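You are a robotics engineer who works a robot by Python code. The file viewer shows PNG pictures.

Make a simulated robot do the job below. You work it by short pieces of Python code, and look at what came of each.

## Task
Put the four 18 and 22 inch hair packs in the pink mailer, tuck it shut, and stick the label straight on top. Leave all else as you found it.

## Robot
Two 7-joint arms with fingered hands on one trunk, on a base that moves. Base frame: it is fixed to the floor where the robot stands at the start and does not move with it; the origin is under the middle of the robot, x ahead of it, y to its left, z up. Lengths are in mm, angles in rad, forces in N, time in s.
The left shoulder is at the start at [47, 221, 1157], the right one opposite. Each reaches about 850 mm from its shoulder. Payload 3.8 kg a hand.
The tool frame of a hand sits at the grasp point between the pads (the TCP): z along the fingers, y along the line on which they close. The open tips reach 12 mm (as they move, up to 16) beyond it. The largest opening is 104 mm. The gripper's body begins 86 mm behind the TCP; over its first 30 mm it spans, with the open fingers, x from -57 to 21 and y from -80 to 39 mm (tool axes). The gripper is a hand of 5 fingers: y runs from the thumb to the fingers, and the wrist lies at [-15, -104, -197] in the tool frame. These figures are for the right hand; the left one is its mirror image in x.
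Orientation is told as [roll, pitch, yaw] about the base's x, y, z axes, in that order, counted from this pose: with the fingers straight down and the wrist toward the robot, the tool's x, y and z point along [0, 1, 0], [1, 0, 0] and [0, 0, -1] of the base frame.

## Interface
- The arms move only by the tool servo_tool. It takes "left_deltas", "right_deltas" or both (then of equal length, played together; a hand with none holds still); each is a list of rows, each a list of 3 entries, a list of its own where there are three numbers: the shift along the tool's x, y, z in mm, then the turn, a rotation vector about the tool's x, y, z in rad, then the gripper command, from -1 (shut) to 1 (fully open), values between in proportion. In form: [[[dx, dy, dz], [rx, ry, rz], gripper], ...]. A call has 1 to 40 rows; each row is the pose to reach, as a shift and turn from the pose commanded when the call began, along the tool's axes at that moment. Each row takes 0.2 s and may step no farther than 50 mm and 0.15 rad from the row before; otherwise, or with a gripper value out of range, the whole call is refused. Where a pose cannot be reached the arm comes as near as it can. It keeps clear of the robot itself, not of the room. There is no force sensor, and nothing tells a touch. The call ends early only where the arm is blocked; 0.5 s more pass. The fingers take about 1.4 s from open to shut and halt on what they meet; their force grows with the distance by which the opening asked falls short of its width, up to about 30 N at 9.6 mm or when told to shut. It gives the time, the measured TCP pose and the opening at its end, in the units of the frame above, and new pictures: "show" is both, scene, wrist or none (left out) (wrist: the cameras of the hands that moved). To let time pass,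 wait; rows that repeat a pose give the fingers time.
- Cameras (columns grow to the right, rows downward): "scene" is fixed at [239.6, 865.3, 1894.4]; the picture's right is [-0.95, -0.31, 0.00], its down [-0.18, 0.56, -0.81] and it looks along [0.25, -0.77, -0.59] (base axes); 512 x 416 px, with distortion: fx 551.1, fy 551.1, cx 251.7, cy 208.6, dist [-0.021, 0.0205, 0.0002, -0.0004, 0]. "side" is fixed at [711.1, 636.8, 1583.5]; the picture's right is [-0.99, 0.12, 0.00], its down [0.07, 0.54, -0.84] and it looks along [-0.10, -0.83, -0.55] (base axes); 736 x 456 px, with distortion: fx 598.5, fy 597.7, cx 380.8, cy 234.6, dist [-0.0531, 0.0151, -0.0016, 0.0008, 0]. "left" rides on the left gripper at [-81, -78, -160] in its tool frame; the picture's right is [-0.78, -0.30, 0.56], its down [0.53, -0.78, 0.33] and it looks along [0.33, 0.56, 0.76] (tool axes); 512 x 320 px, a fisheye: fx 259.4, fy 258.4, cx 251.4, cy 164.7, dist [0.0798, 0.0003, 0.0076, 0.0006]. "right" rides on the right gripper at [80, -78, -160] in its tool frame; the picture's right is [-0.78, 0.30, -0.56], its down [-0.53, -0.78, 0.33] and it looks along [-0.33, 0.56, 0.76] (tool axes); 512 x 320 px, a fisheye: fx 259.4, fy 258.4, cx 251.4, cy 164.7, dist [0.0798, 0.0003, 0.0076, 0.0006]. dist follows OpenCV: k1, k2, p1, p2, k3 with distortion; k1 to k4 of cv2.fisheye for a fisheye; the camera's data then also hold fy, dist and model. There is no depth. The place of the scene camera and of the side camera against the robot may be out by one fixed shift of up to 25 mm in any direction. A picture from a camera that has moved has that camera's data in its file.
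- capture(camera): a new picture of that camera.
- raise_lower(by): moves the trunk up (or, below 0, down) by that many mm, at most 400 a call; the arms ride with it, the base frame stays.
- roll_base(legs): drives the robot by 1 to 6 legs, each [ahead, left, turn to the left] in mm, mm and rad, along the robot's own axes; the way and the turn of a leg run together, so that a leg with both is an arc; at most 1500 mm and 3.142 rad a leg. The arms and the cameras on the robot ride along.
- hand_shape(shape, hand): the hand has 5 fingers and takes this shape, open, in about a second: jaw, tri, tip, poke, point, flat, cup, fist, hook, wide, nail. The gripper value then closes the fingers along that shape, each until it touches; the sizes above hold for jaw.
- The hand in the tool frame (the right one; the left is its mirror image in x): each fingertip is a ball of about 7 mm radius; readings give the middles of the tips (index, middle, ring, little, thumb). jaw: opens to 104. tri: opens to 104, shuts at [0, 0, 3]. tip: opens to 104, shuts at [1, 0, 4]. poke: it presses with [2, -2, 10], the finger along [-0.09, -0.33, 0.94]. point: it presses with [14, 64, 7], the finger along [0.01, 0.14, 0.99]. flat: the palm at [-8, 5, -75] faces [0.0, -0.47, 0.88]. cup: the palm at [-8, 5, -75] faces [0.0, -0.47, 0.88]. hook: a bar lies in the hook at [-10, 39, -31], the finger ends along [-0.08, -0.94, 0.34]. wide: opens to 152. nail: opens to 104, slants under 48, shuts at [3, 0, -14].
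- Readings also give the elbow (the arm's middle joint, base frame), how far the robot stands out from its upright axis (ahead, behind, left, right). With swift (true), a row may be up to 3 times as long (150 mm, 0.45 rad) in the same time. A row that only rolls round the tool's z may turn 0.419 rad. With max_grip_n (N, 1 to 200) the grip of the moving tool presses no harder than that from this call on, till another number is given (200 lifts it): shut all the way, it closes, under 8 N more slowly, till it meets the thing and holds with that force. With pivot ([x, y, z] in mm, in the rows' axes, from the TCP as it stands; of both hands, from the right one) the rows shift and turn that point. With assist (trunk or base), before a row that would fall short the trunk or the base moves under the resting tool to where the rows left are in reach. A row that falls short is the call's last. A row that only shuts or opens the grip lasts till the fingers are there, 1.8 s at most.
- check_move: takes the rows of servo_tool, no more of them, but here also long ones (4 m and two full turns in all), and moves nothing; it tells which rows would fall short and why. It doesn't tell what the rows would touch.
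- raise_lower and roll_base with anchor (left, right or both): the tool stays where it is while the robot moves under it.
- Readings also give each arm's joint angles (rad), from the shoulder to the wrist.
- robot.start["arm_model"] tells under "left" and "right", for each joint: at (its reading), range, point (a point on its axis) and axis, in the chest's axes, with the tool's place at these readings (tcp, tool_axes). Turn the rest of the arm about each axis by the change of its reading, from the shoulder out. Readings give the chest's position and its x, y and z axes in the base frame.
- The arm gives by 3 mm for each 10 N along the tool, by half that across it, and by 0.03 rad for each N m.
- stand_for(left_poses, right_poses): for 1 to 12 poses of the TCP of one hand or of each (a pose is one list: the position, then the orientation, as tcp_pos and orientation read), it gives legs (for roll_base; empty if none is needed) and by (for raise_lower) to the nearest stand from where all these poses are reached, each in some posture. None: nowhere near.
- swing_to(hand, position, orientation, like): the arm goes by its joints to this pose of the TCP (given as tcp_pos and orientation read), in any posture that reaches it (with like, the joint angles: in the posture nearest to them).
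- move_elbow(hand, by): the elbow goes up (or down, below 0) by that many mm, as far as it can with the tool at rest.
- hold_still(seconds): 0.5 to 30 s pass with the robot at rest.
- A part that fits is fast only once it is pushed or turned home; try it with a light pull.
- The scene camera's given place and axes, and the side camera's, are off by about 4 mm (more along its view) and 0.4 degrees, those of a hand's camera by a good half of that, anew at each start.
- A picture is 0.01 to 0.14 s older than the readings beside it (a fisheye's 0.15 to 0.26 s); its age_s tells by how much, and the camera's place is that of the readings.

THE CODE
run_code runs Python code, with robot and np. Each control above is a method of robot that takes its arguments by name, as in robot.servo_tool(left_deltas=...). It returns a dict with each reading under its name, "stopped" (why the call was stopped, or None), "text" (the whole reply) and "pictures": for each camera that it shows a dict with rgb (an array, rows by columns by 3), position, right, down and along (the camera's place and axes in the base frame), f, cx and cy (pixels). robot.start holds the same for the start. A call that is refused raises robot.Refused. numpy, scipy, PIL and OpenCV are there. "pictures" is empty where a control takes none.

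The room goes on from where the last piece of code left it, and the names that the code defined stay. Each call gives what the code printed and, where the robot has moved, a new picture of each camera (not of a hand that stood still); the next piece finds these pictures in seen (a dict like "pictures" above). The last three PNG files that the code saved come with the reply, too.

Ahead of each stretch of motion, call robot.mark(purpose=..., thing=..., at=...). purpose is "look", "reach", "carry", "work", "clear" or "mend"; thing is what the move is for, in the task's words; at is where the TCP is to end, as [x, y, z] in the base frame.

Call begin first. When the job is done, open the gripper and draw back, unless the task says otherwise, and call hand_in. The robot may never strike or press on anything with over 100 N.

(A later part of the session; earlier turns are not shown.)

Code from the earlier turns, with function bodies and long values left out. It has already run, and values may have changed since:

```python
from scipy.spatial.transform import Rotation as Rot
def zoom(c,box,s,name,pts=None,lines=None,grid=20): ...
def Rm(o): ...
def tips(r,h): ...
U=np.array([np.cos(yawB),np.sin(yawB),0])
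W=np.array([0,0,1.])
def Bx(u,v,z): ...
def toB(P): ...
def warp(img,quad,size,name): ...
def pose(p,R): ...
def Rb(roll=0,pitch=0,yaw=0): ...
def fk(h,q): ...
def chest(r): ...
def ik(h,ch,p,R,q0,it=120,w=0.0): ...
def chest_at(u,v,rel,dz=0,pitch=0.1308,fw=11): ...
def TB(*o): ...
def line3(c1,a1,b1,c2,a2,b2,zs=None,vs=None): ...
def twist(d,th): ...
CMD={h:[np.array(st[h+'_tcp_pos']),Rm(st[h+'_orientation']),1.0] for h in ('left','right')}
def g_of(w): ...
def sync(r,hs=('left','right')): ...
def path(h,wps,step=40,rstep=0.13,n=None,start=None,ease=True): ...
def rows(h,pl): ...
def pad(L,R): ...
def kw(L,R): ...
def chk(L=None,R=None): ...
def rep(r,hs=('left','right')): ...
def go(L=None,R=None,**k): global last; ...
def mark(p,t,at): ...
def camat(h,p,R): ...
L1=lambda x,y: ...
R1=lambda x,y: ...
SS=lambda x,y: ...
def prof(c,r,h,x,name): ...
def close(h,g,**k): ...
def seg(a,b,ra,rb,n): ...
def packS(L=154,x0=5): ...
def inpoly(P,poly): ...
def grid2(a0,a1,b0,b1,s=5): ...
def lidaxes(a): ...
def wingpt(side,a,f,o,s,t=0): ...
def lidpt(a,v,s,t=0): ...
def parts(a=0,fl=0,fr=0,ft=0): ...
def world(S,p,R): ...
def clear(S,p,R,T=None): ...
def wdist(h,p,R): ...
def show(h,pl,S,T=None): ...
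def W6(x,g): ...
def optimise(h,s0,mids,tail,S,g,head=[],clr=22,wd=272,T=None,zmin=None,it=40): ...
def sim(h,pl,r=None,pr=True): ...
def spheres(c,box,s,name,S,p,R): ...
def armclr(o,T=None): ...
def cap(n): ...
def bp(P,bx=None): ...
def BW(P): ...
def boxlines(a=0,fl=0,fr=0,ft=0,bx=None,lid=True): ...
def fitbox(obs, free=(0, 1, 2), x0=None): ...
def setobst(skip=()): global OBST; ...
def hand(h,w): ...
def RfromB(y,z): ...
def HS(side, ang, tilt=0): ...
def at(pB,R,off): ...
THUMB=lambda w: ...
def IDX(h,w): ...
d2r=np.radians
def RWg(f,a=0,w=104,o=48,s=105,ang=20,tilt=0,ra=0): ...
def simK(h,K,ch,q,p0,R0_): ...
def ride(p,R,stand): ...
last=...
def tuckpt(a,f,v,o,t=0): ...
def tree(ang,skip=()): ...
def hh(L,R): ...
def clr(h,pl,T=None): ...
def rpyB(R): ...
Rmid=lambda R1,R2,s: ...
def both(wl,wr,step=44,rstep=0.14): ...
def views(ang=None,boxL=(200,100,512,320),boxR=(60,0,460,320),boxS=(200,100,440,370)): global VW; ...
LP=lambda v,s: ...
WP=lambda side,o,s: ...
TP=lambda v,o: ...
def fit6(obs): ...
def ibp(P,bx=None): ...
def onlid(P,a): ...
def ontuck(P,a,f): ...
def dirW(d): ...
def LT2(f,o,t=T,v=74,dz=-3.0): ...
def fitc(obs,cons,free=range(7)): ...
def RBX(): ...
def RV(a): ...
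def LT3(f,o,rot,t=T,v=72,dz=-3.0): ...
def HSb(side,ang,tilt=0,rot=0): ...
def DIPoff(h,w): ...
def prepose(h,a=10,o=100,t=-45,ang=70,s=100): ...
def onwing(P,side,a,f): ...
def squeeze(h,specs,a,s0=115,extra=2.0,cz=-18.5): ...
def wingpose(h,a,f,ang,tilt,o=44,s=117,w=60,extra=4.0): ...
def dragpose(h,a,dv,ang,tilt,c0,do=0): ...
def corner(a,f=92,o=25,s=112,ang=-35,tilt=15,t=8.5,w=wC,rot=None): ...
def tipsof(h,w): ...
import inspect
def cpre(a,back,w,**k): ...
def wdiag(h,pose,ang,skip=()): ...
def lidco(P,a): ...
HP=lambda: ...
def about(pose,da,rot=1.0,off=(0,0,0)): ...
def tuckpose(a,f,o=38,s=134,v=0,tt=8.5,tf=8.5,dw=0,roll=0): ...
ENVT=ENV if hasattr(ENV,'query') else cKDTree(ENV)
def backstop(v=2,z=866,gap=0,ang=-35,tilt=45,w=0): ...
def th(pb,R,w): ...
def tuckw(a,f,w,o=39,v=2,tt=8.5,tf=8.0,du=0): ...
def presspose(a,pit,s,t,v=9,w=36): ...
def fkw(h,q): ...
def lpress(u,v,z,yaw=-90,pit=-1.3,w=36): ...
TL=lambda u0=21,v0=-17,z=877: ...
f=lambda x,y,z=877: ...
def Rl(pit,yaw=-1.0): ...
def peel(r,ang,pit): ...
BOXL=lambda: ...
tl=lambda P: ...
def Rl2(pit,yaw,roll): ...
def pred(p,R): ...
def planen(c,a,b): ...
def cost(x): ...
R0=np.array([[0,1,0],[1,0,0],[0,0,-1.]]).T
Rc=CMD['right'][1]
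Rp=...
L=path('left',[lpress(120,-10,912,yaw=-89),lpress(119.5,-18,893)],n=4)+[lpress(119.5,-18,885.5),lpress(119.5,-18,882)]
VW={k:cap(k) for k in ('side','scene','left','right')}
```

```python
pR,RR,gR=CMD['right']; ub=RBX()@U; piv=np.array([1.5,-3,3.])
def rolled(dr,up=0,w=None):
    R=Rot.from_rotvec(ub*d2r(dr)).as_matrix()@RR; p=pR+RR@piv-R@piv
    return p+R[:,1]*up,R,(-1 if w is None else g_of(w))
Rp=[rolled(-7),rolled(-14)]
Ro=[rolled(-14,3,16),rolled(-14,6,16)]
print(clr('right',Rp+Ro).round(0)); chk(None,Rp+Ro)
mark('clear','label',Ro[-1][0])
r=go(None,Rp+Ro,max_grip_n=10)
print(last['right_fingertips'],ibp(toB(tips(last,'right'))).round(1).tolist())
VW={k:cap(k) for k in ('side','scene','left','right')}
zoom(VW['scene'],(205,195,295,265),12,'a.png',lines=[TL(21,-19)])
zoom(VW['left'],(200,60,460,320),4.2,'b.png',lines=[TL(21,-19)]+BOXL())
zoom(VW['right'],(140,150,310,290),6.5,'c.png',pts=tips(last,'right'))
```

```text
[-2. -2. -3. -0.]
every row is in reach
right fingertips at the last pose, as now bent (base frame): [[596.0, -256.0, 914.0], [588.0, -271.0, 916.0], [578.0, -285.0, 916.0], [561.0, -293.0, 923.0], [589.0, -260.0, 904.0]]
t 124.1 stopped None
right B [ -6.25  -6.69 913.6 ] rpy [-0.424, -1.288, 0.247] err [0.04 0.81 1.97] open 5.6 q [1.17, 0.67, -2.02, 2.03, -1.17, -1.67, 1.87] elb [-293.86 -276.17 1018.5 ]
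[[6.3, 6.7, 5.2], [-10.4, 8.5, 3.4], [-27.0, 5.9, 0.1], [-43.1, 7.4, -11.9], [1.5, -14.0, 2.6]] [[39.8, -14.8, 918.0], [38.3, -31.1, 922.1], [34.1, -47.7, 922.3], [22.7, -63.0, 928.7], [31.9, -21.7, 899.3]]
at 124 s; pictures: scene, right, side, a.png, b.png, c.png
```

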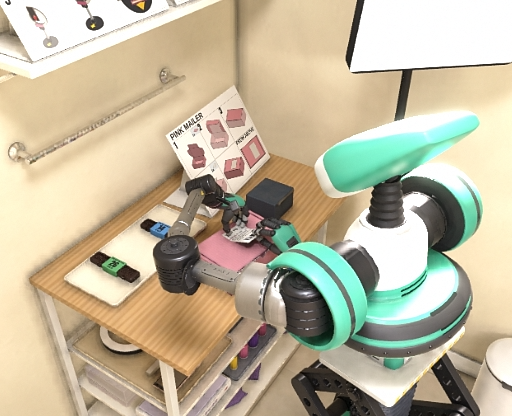

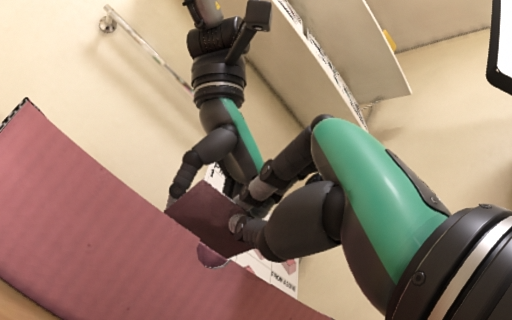

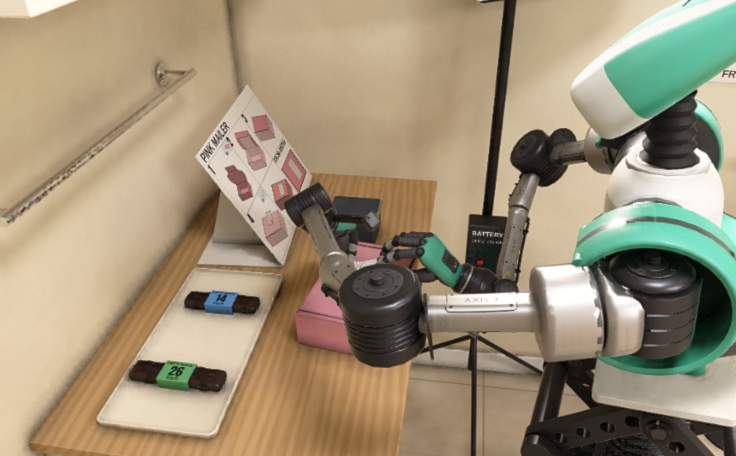

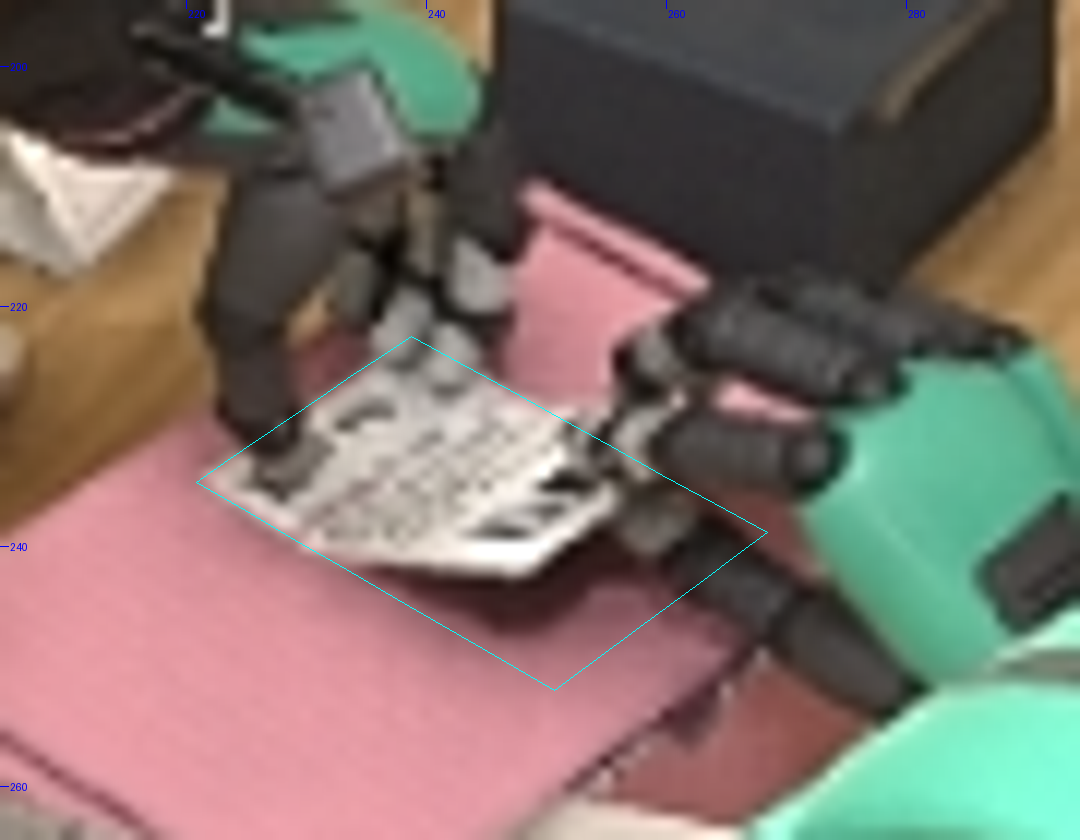

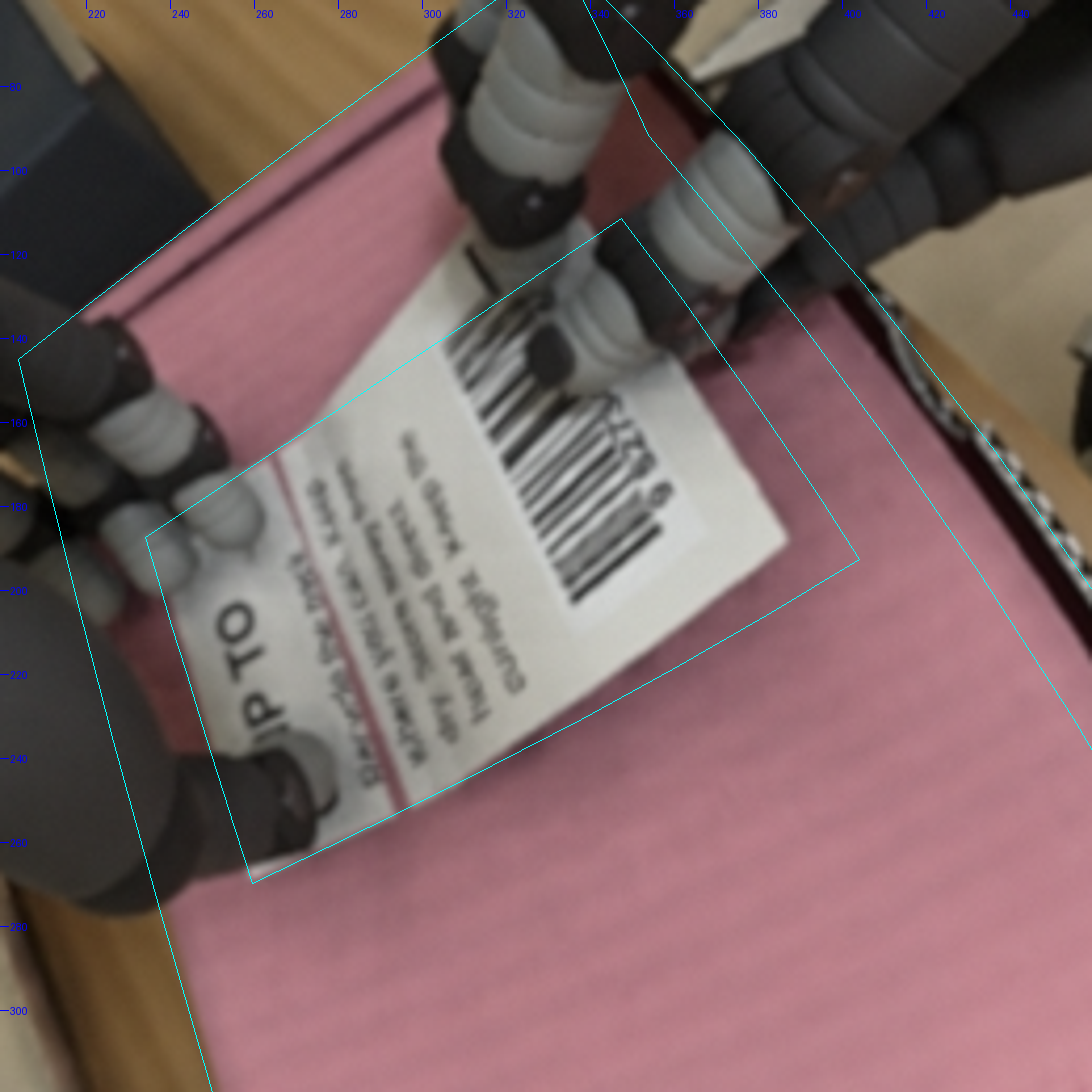

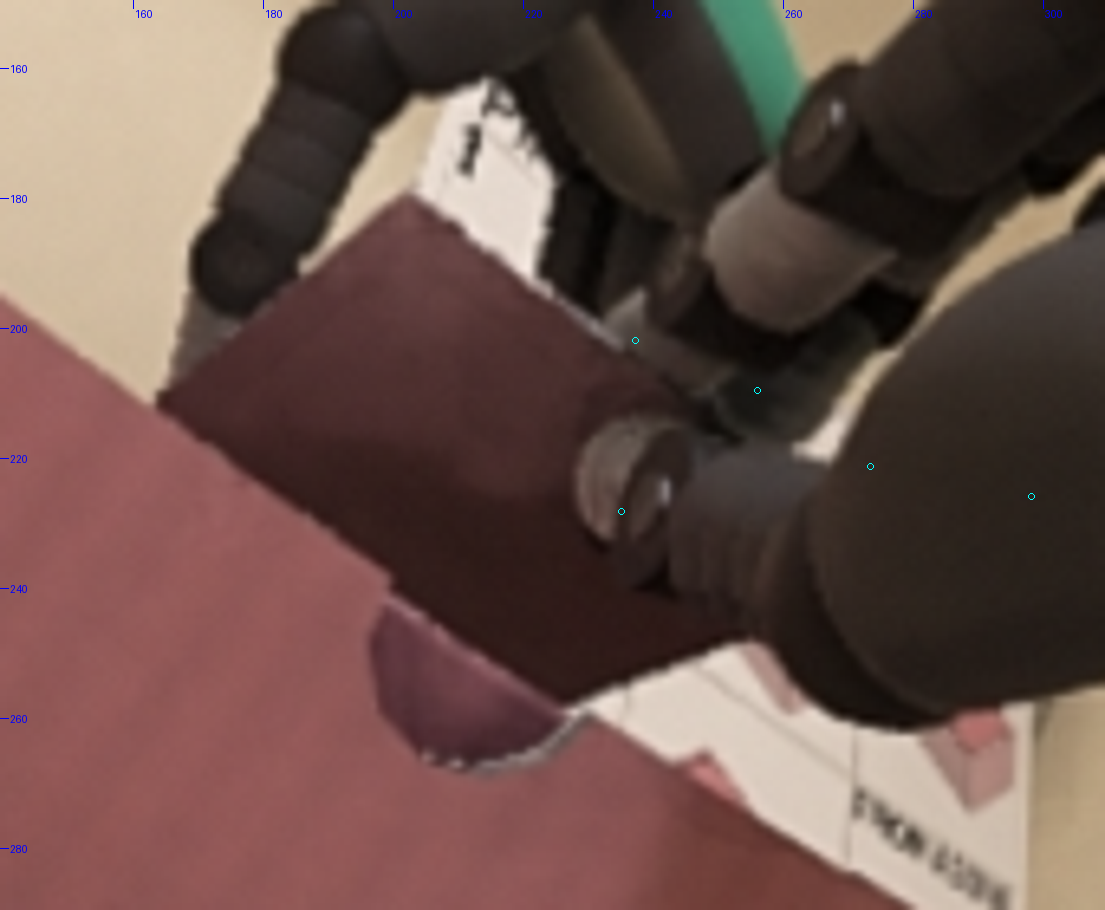

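```python
r=robot.hold_still(seconds=0.5); last=r
print(r['time'],r['right_opening'],r['right_fingertips'],ibp(toB(tips(last,'right'))).round(1).tolist())
VW={k:cap(k) for k in ('side','scene','left','right')}
zoom(VW['scene'],(205,195,295,265),12,'a.png',lines=[TL(21,-19)])
zoom(VW['left'],(200,60,460,320),4.2,'b.png',lines=[TL(21,-19)]+BOXL())
zoom(VW['right'],(140,150,310,290),6.5,'c.png',pts=tips(last,'right'))
```

```text
125.1 19.3 [[5.6, 14.6, 4.4], [-11.0, 14.4, 4.1], [-27.6, 16.0, 0.8], [-42.5, 17.2, -12.7], [-0.1, -19.8, 3.2]] [[40.7, -14.2, 925.8], [40.1, -30.7, 927.5], [37.1, -46.9, 931.8], [24.1, -61.0, 938.1], [30.6, -23.5, 893.7]]
at 125 s; pictures: scene, right, side, a.png, b.png, c.png
```

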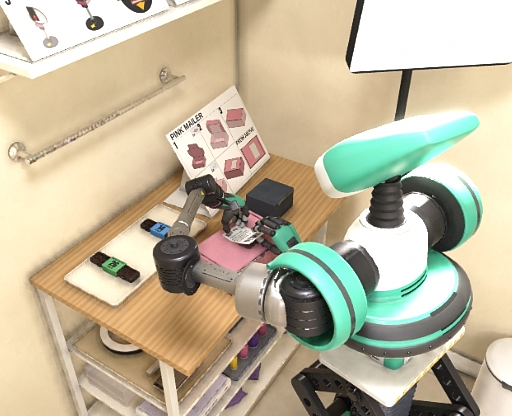

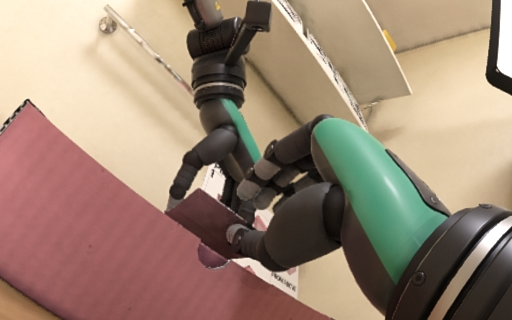

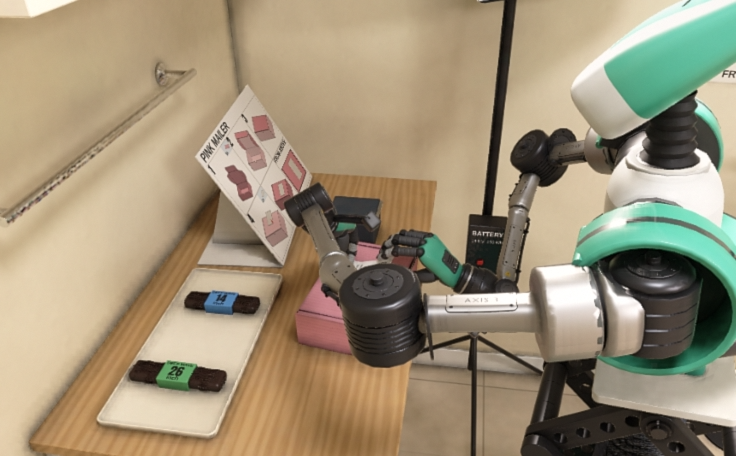

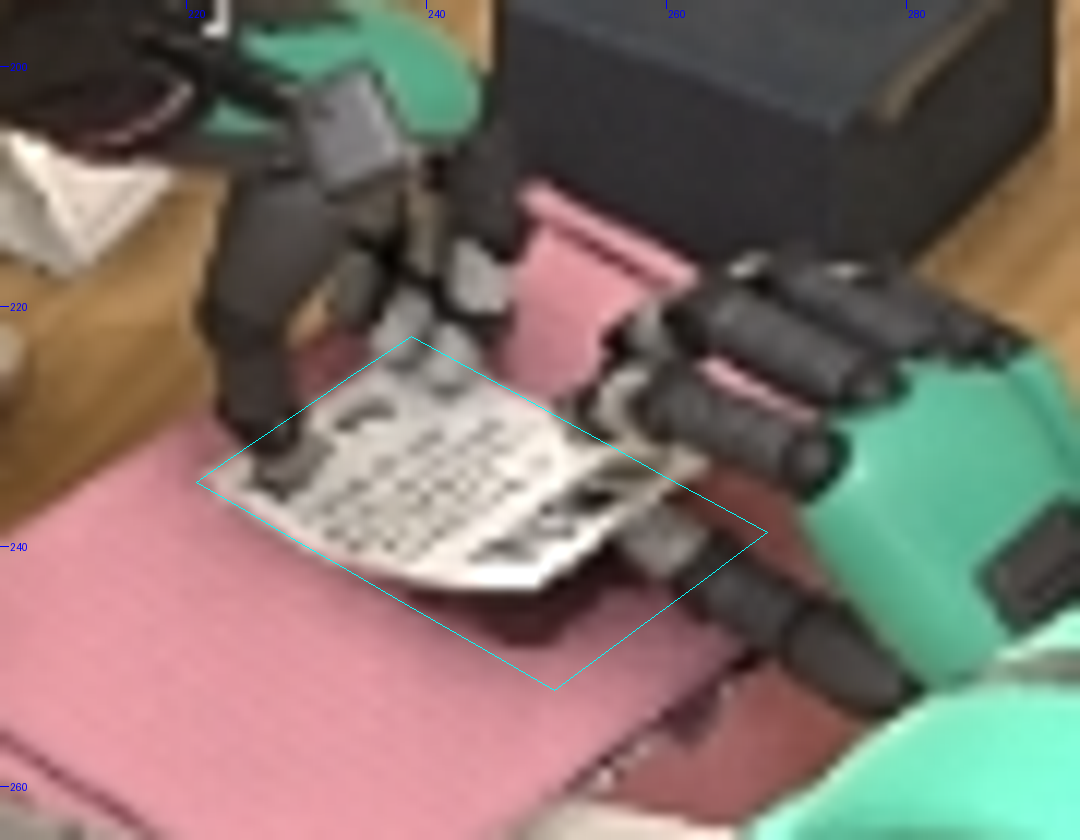

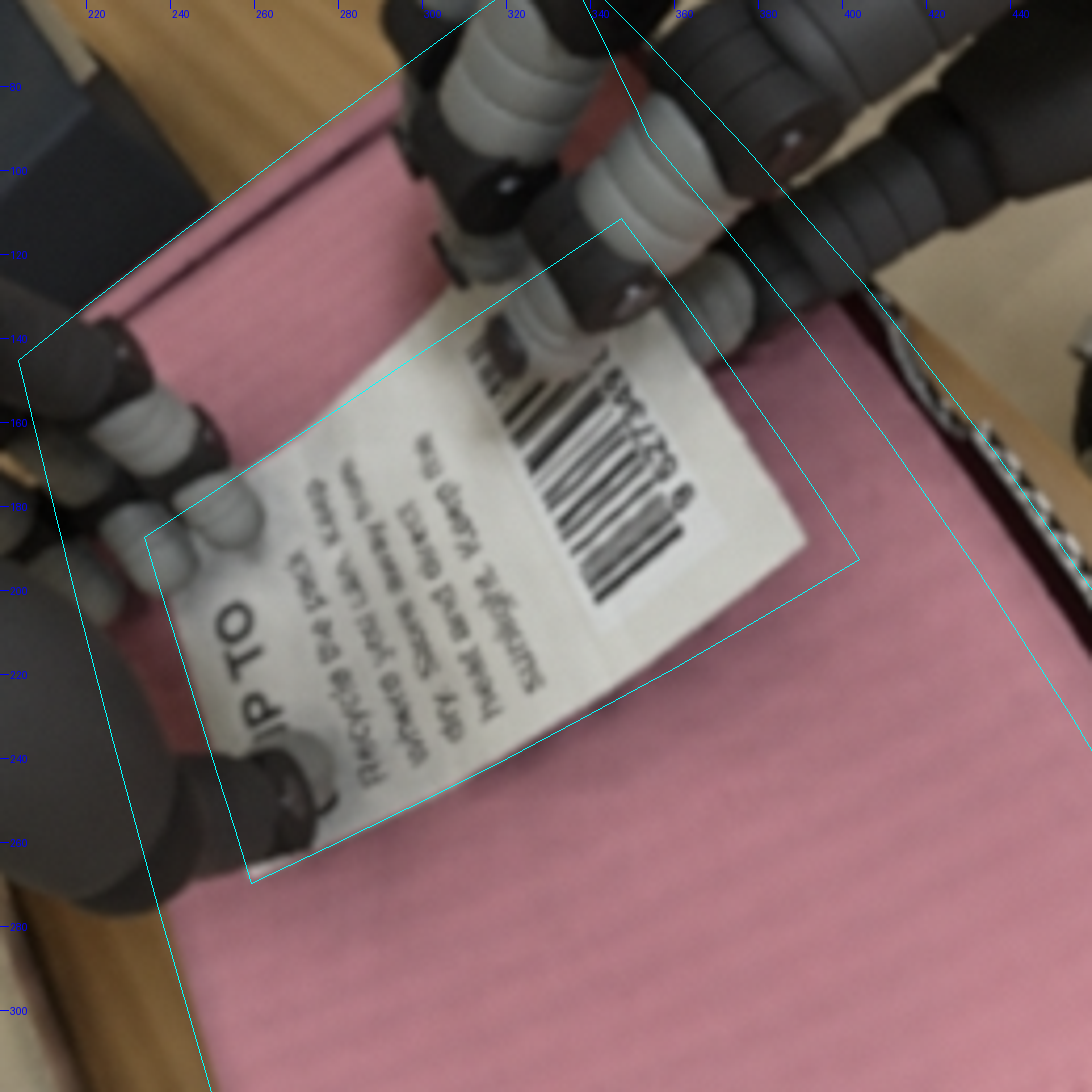

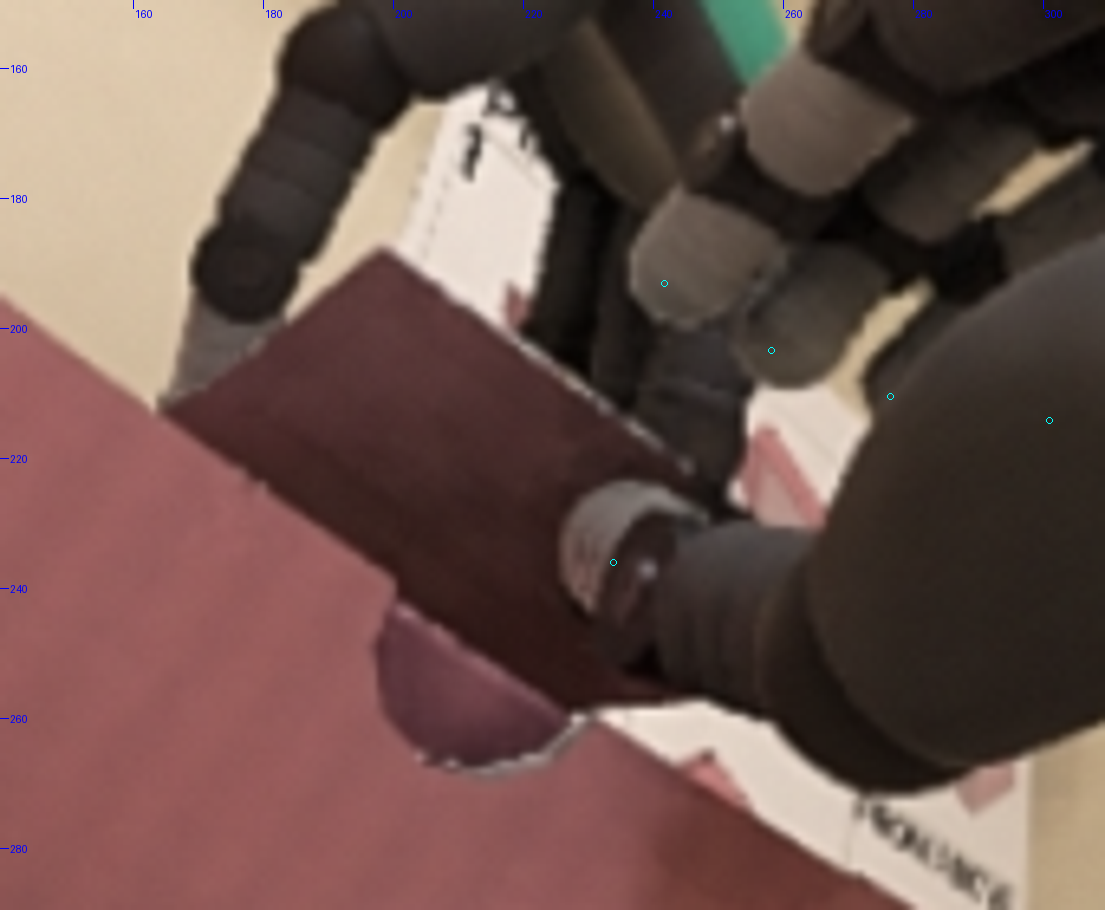

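```python
pR,RR,gR=CMD['right']
Rp=[(pR-ub*d+W*dz,RR,gR) for d,dz in [(5,1),(14,1.5),(24,1.5)]]
mark('clear','label',Rp[-1][0])
r=go(None,Rp)
print(last['right_fingertips'],ibp(toB(tips(last,'right'))).round(1).tolist())
VW={k:cap(k) for k in ('side','scene','left','right')}
zoom(VW['scene'],(205,195,295,265),12,'a.png',lines=[TL(21,-19)])
zoom(VW['left'],(200,60,460,320),4.2,'b.png',lines=[TL(21,-19)]+BOXL())
zoom(VW['right'],(140,150,310,290),6.5,'c.png',pts=tips(last,'right'))
```

```text
t 126.2 stopped None
right B [-30.83  -4.42 914.5 ] rpy [-0.421, -1.287, 0.245] err [-0.79 -0.38  1.37] open 16.5 q [1.14, 0.7, -2.04, 2.09, -1.22, -1.7, 1.83] elb [-301.4  -276.27 1016.9 ]
[[5.6, 14.6, 4.4], [-11.0, 14.4, 4.1], [-27.6, 16.0, 0.8], [-42.5, 17.2, -12.7], [0.3, -15.8, 3.3]] [[16.4, -15.9, 926.8], [15.8, -32.4, 928.5], [12.8, -48.6, 932.8], [-0.2, -62.7, 939.1], [7.4, -24.4, 898.5]]
at 126 s; pictures: scene, right, side, a.png, b.png, c.png
```

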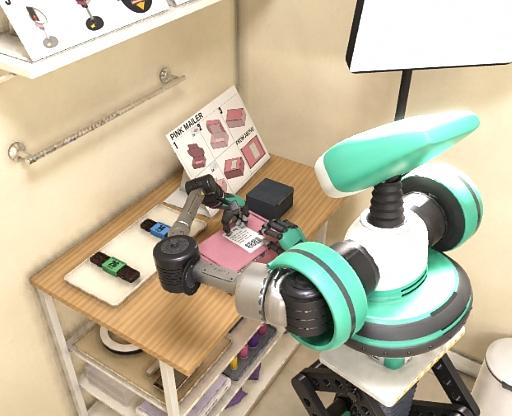

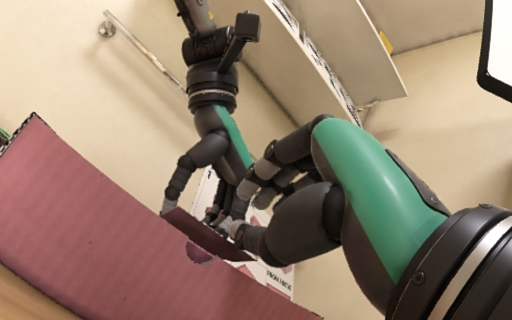

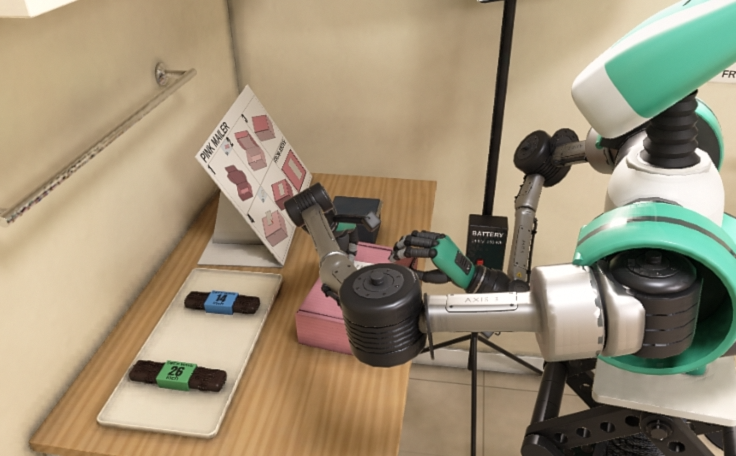

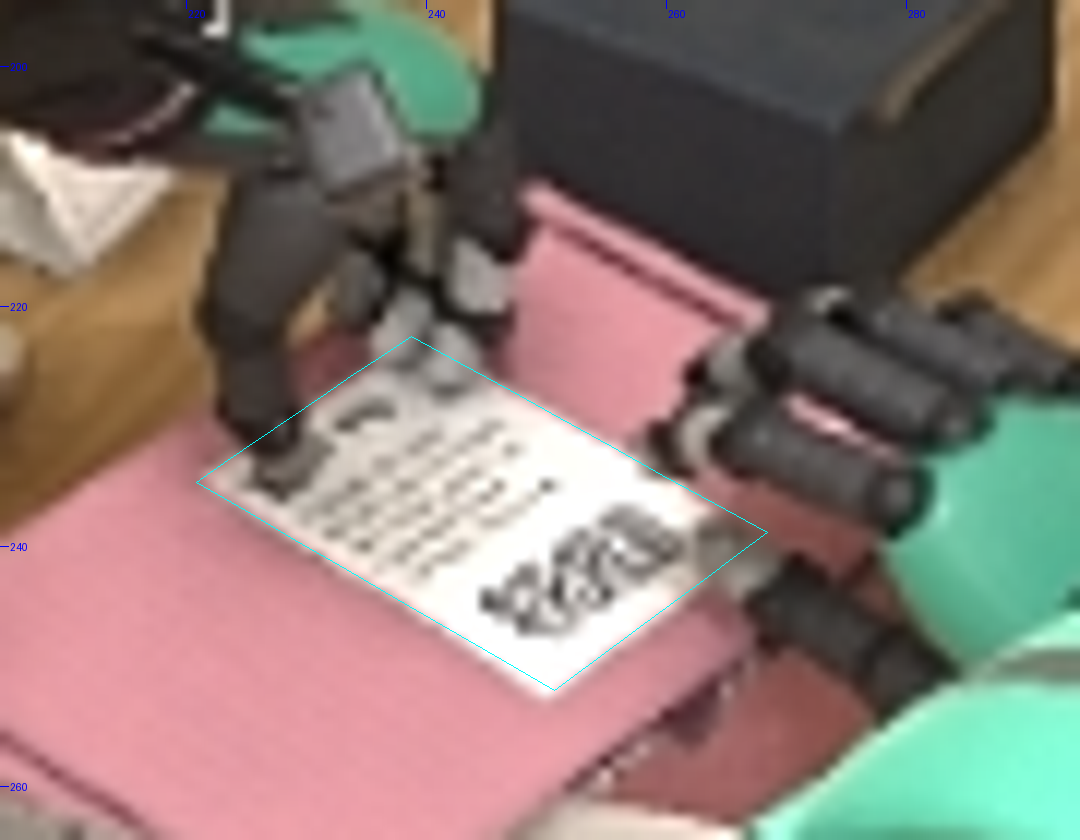

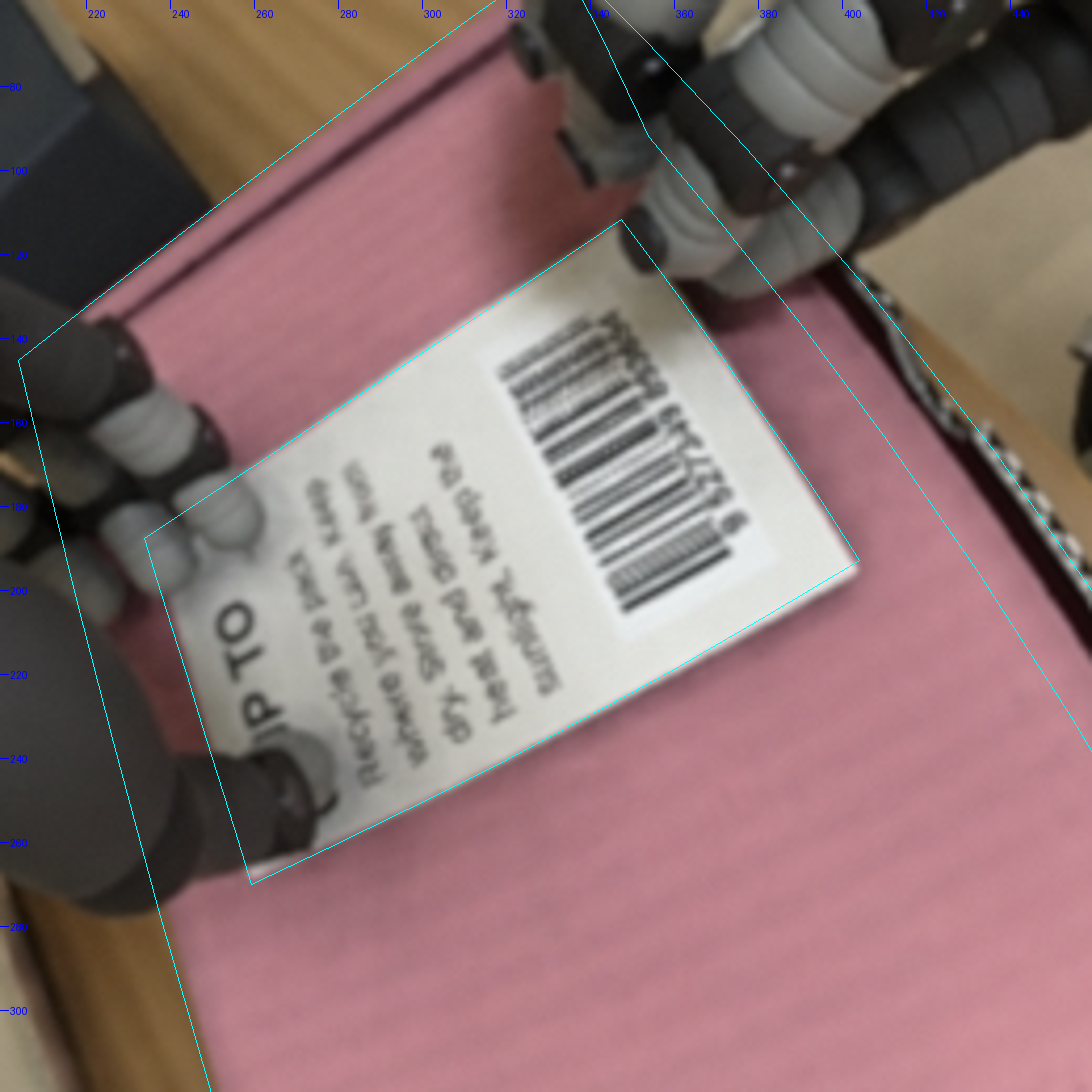

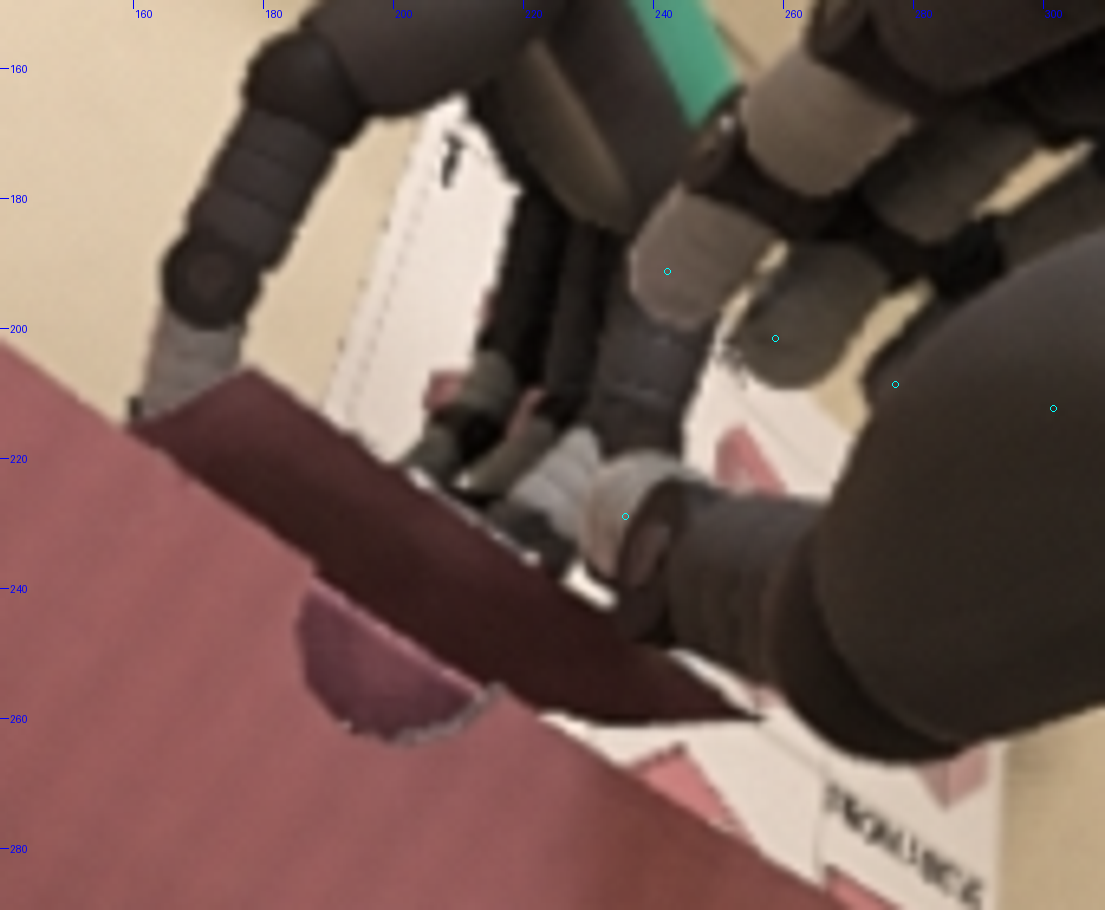

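```python
pR,RR,gR=CMD['right']; print(ibp(toB(pR)))
stop=(BW(bp(np.array([-24,-55,857.]))),Rl(-62,-8.3),gR)
Rp=path('right',[(BW(bp(np.array([-20,-32,908.]))),Rmid(RR,stop[1],0.4),gR),(BW(bp(np.array([-32,-48,878.]))),Rmid(RR,stop[1],0.85),gR),(BW(bp(np.array([-29,-55,859.]))),stop[1],gR),stop],step=24)
wipe=[lpress(u,-18,882.3) for u in (110,92,72,52,38,33)]
print(len(Rp),clr('right',Rp).round(0),clr('right',Rp,ENVT).round(0),hh(wipe,[stop]).round(0),ibp(world(tipsof('right',16),stop[0],stop[1])).round(0).tolist())
o=sim('right',Rp[-1:]); o=sim('left',wipe[-1:])
chk([tuple(CMD['left'])]*len(Rp)+wipe,Rp)
mark('reach','pink mailer front wall',stop[0])
r=go(None,Rp)
print(ibp(toB(tips(last,'right'))).round(1).tolist())
VW={k:cap(k) for k in ('side','scene','left','right')}
zoom(VW['left'],(200,20,500,320),3.6,'b.png',lines=[TL(21,-19)]+BOXL())
zoom(VW['right'],(100,100,360,320),4.2,'c.png',pts=tips(last,'right'),lines=BOXL())
```

```text
[  9.05 -22.36 913.13]
5 [13. 22. 22. 13.  7.] [73. 71. 56. 36. 28.] [102.  84.  64.  45.  32.  27.] [[-14.0, -49.0, 868.0], [-14.0, -66.0, 868.0], [-16.0, -83.0, 871.0], [-27.0, -97.0, 878.0], [-29.0, -55.0, 842.0]]
[1.07, 0.81, -2.08, 2.16, -1.12, -1.66, 1.99] 0 elb [-339.79 -298.31 1016.28] wr [-290.55  -14.17  857.36]
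[1.59, 0.54, -1.64, 1.68, -1.42, 0.82, 2.7] 0 elb [ -62.87  417.95 1123.67] wr [  22.43  102.84 1080.63]
every row is in reach
left fingertips at the last pose, as now bent (base frame): [[572.0, -275.0, 883.0], [588.0, -282.0, 883.0], [602.0, -288.0, 887.0], [616.0, -296.0, 899.0], [598.0, -230.0, 883.0]]
right fingertips at the last pose, as now bent (base frame): [[536.0, -265.0, 870.0], [529.0, -281.0, 870.0], [520.0, -295.0, 872.0], [504.0, -304.0, 879.0], [519.0, -264.0, 843.0]]
t 127.4 stopped None
right B [-69.77 -31.81 858.4 ] rpy [-0.001, -1.088, -0.143] err [-2.31 -0.24  1.4 ] open 17.1 q [1.01, 0.84, -2.01, 2.17, -1.16, -1.62, 1.97] elb [-353.33 -300.91 1007.5 ]
[[-16.2, -49.5, 868.7], [-16.1, -66.5, 868.8], [-18.1, -83.2, 872.2], [-29.5, -98.1, 879.5], [-30.7, -55.3, 842.9]]
at 127 s; pictures: scene, right, side, b.png, c.png
```

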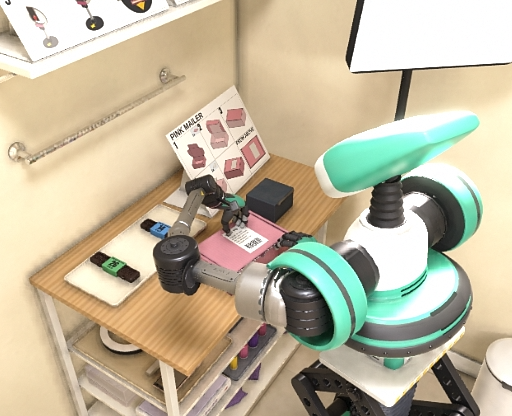

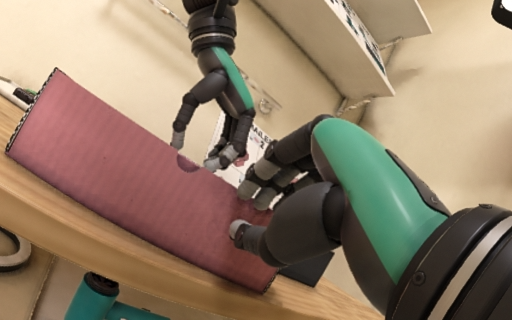

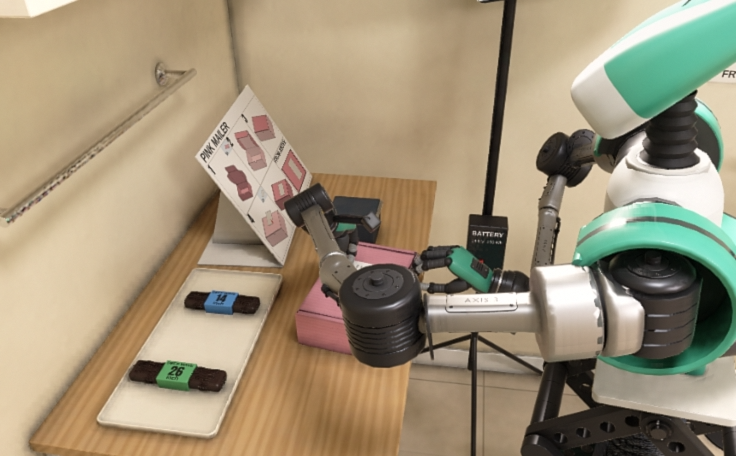

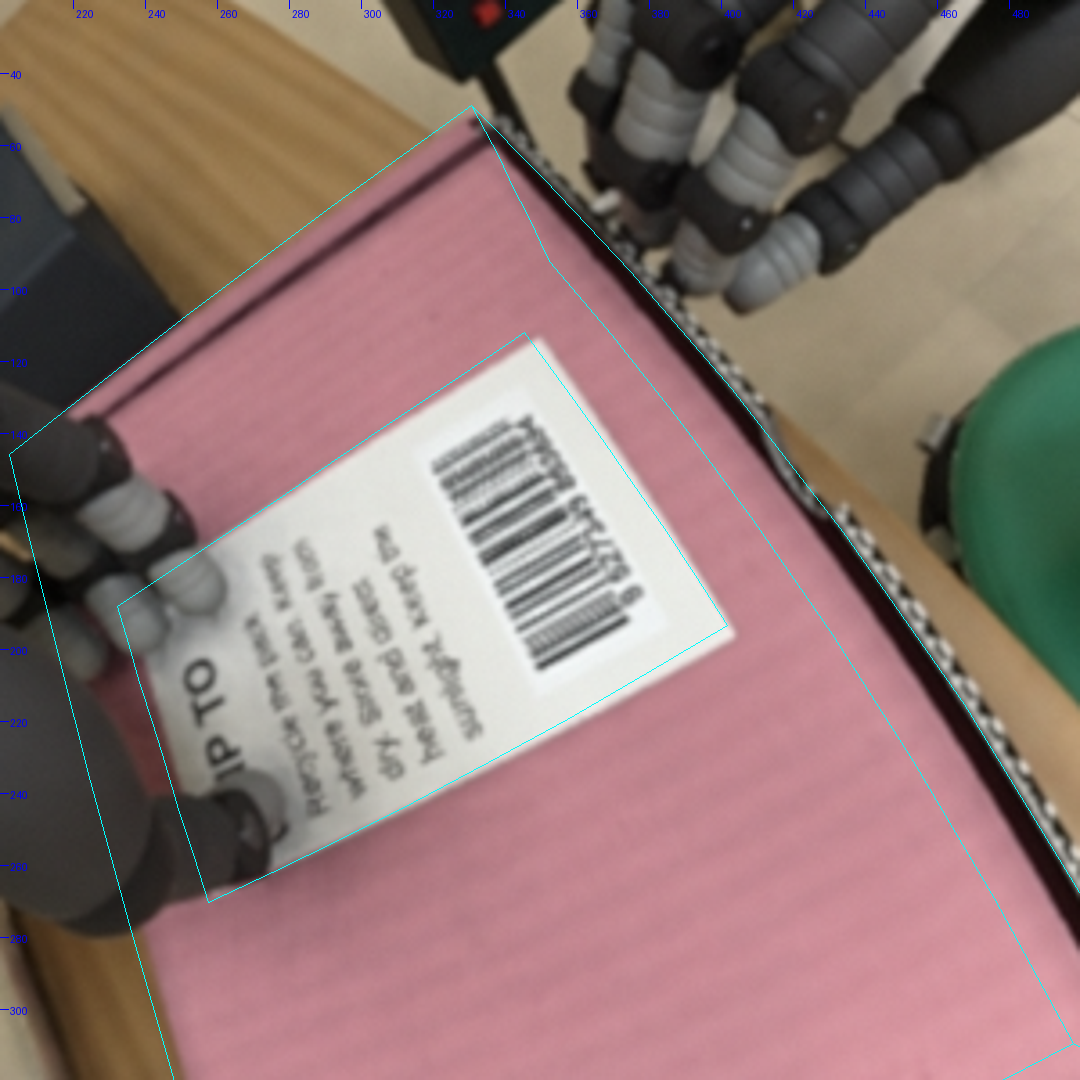

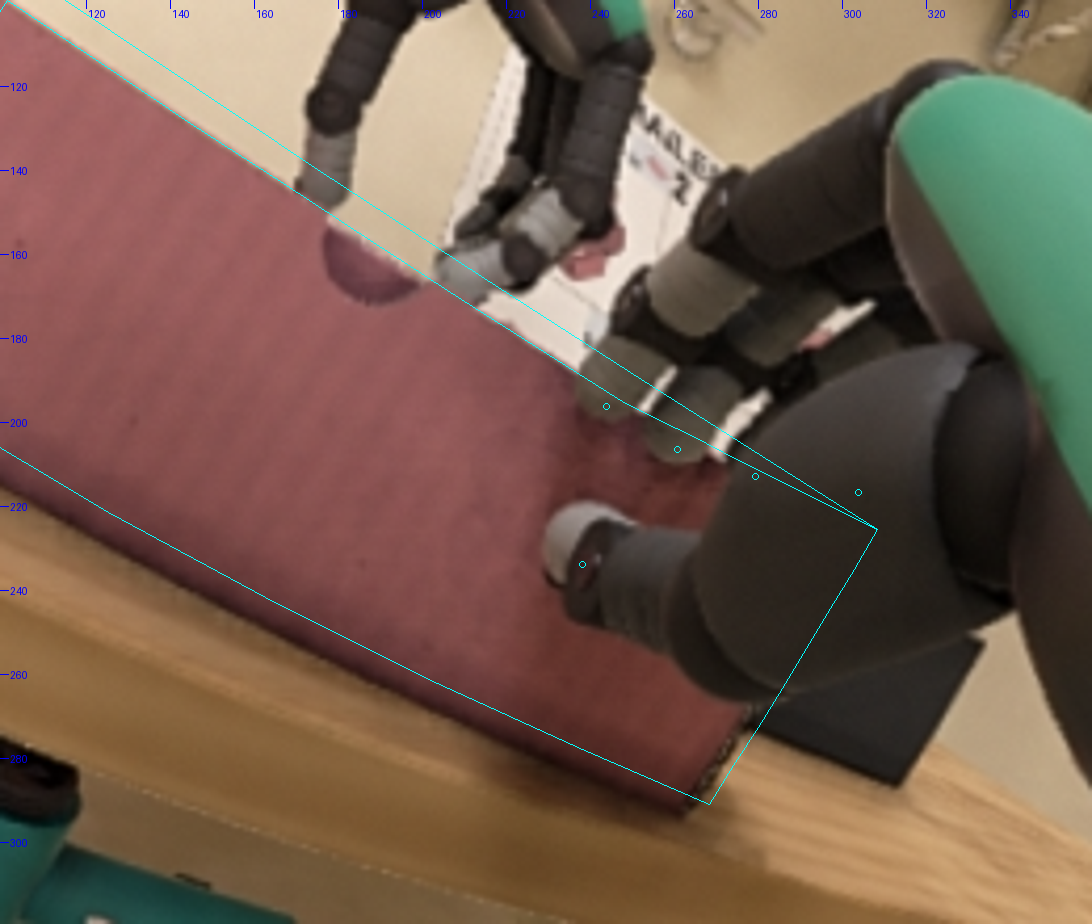

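```python
pR,RR,gR=CMD['right']
wipe=[lpress(u,-17.5,z) for u,z in [(113,882.3),(99,882.2),(83,882),(67,881.6),(51,881.2),(40,881),(36,881)]]
mark('work','label',wipe[-1][0])
r=go(wipe,[(pR+ub*3,RR,gR)])
print(ibp(toB(tips(last,'left'))).round(1).tolist(),ibp(toB(tips(last,'right'))).round(1).tolist())
VW={k:cap(k) for k in ('side','scene','left','right')}
zoom(VW['scene'],(185,190,305,285),9,'a.png',lines=[TL(21,-19)]+BOXL())
zoom(VW['left'],(120,20,420,320),3.6,'b.png',lines=[TL(21,-19)]+BOXL())
```

```text
t 129.3 stopped None
left B [ -8.26  -5.79 886.5 ] rpy [0.001, -0.022, -1.714] err [-3.12 -3.11  2.  ] open 35.5 q [1.58, 0.54, -1.63, 1.68, -1.43, 0.83, 2.71] elb [ -63.95  417.16 1122.8 ]
right B [-65.7  -31.52 859.8 ] rpy [-0.003, -1.088, -0.143] err [-1.21  0.48  2.8 ] open 17.1 q [1.01, 0.84, -2.0, 2.16, -1.16, -1.62, 1.97] elb [-351.18 -300.42 1007.8 ]
[[24.3, -46.7, 882.4], [42.2, -46.4, 883.3], [58.1, -45.8, 886.7], [74.2, -48.3, 898.8], [30.4, 4.7, 882.4]] [[-11.1, -48.4, 872.8], [-10.9, -64.8, 872.3], [-14.2, -82.3, 873.6], [-25.6, -97.2, 881.0], [-26.7, -54.4, 844.3]]
at 129 s; pictures: scene, right, left, side, a.png, b.png
```

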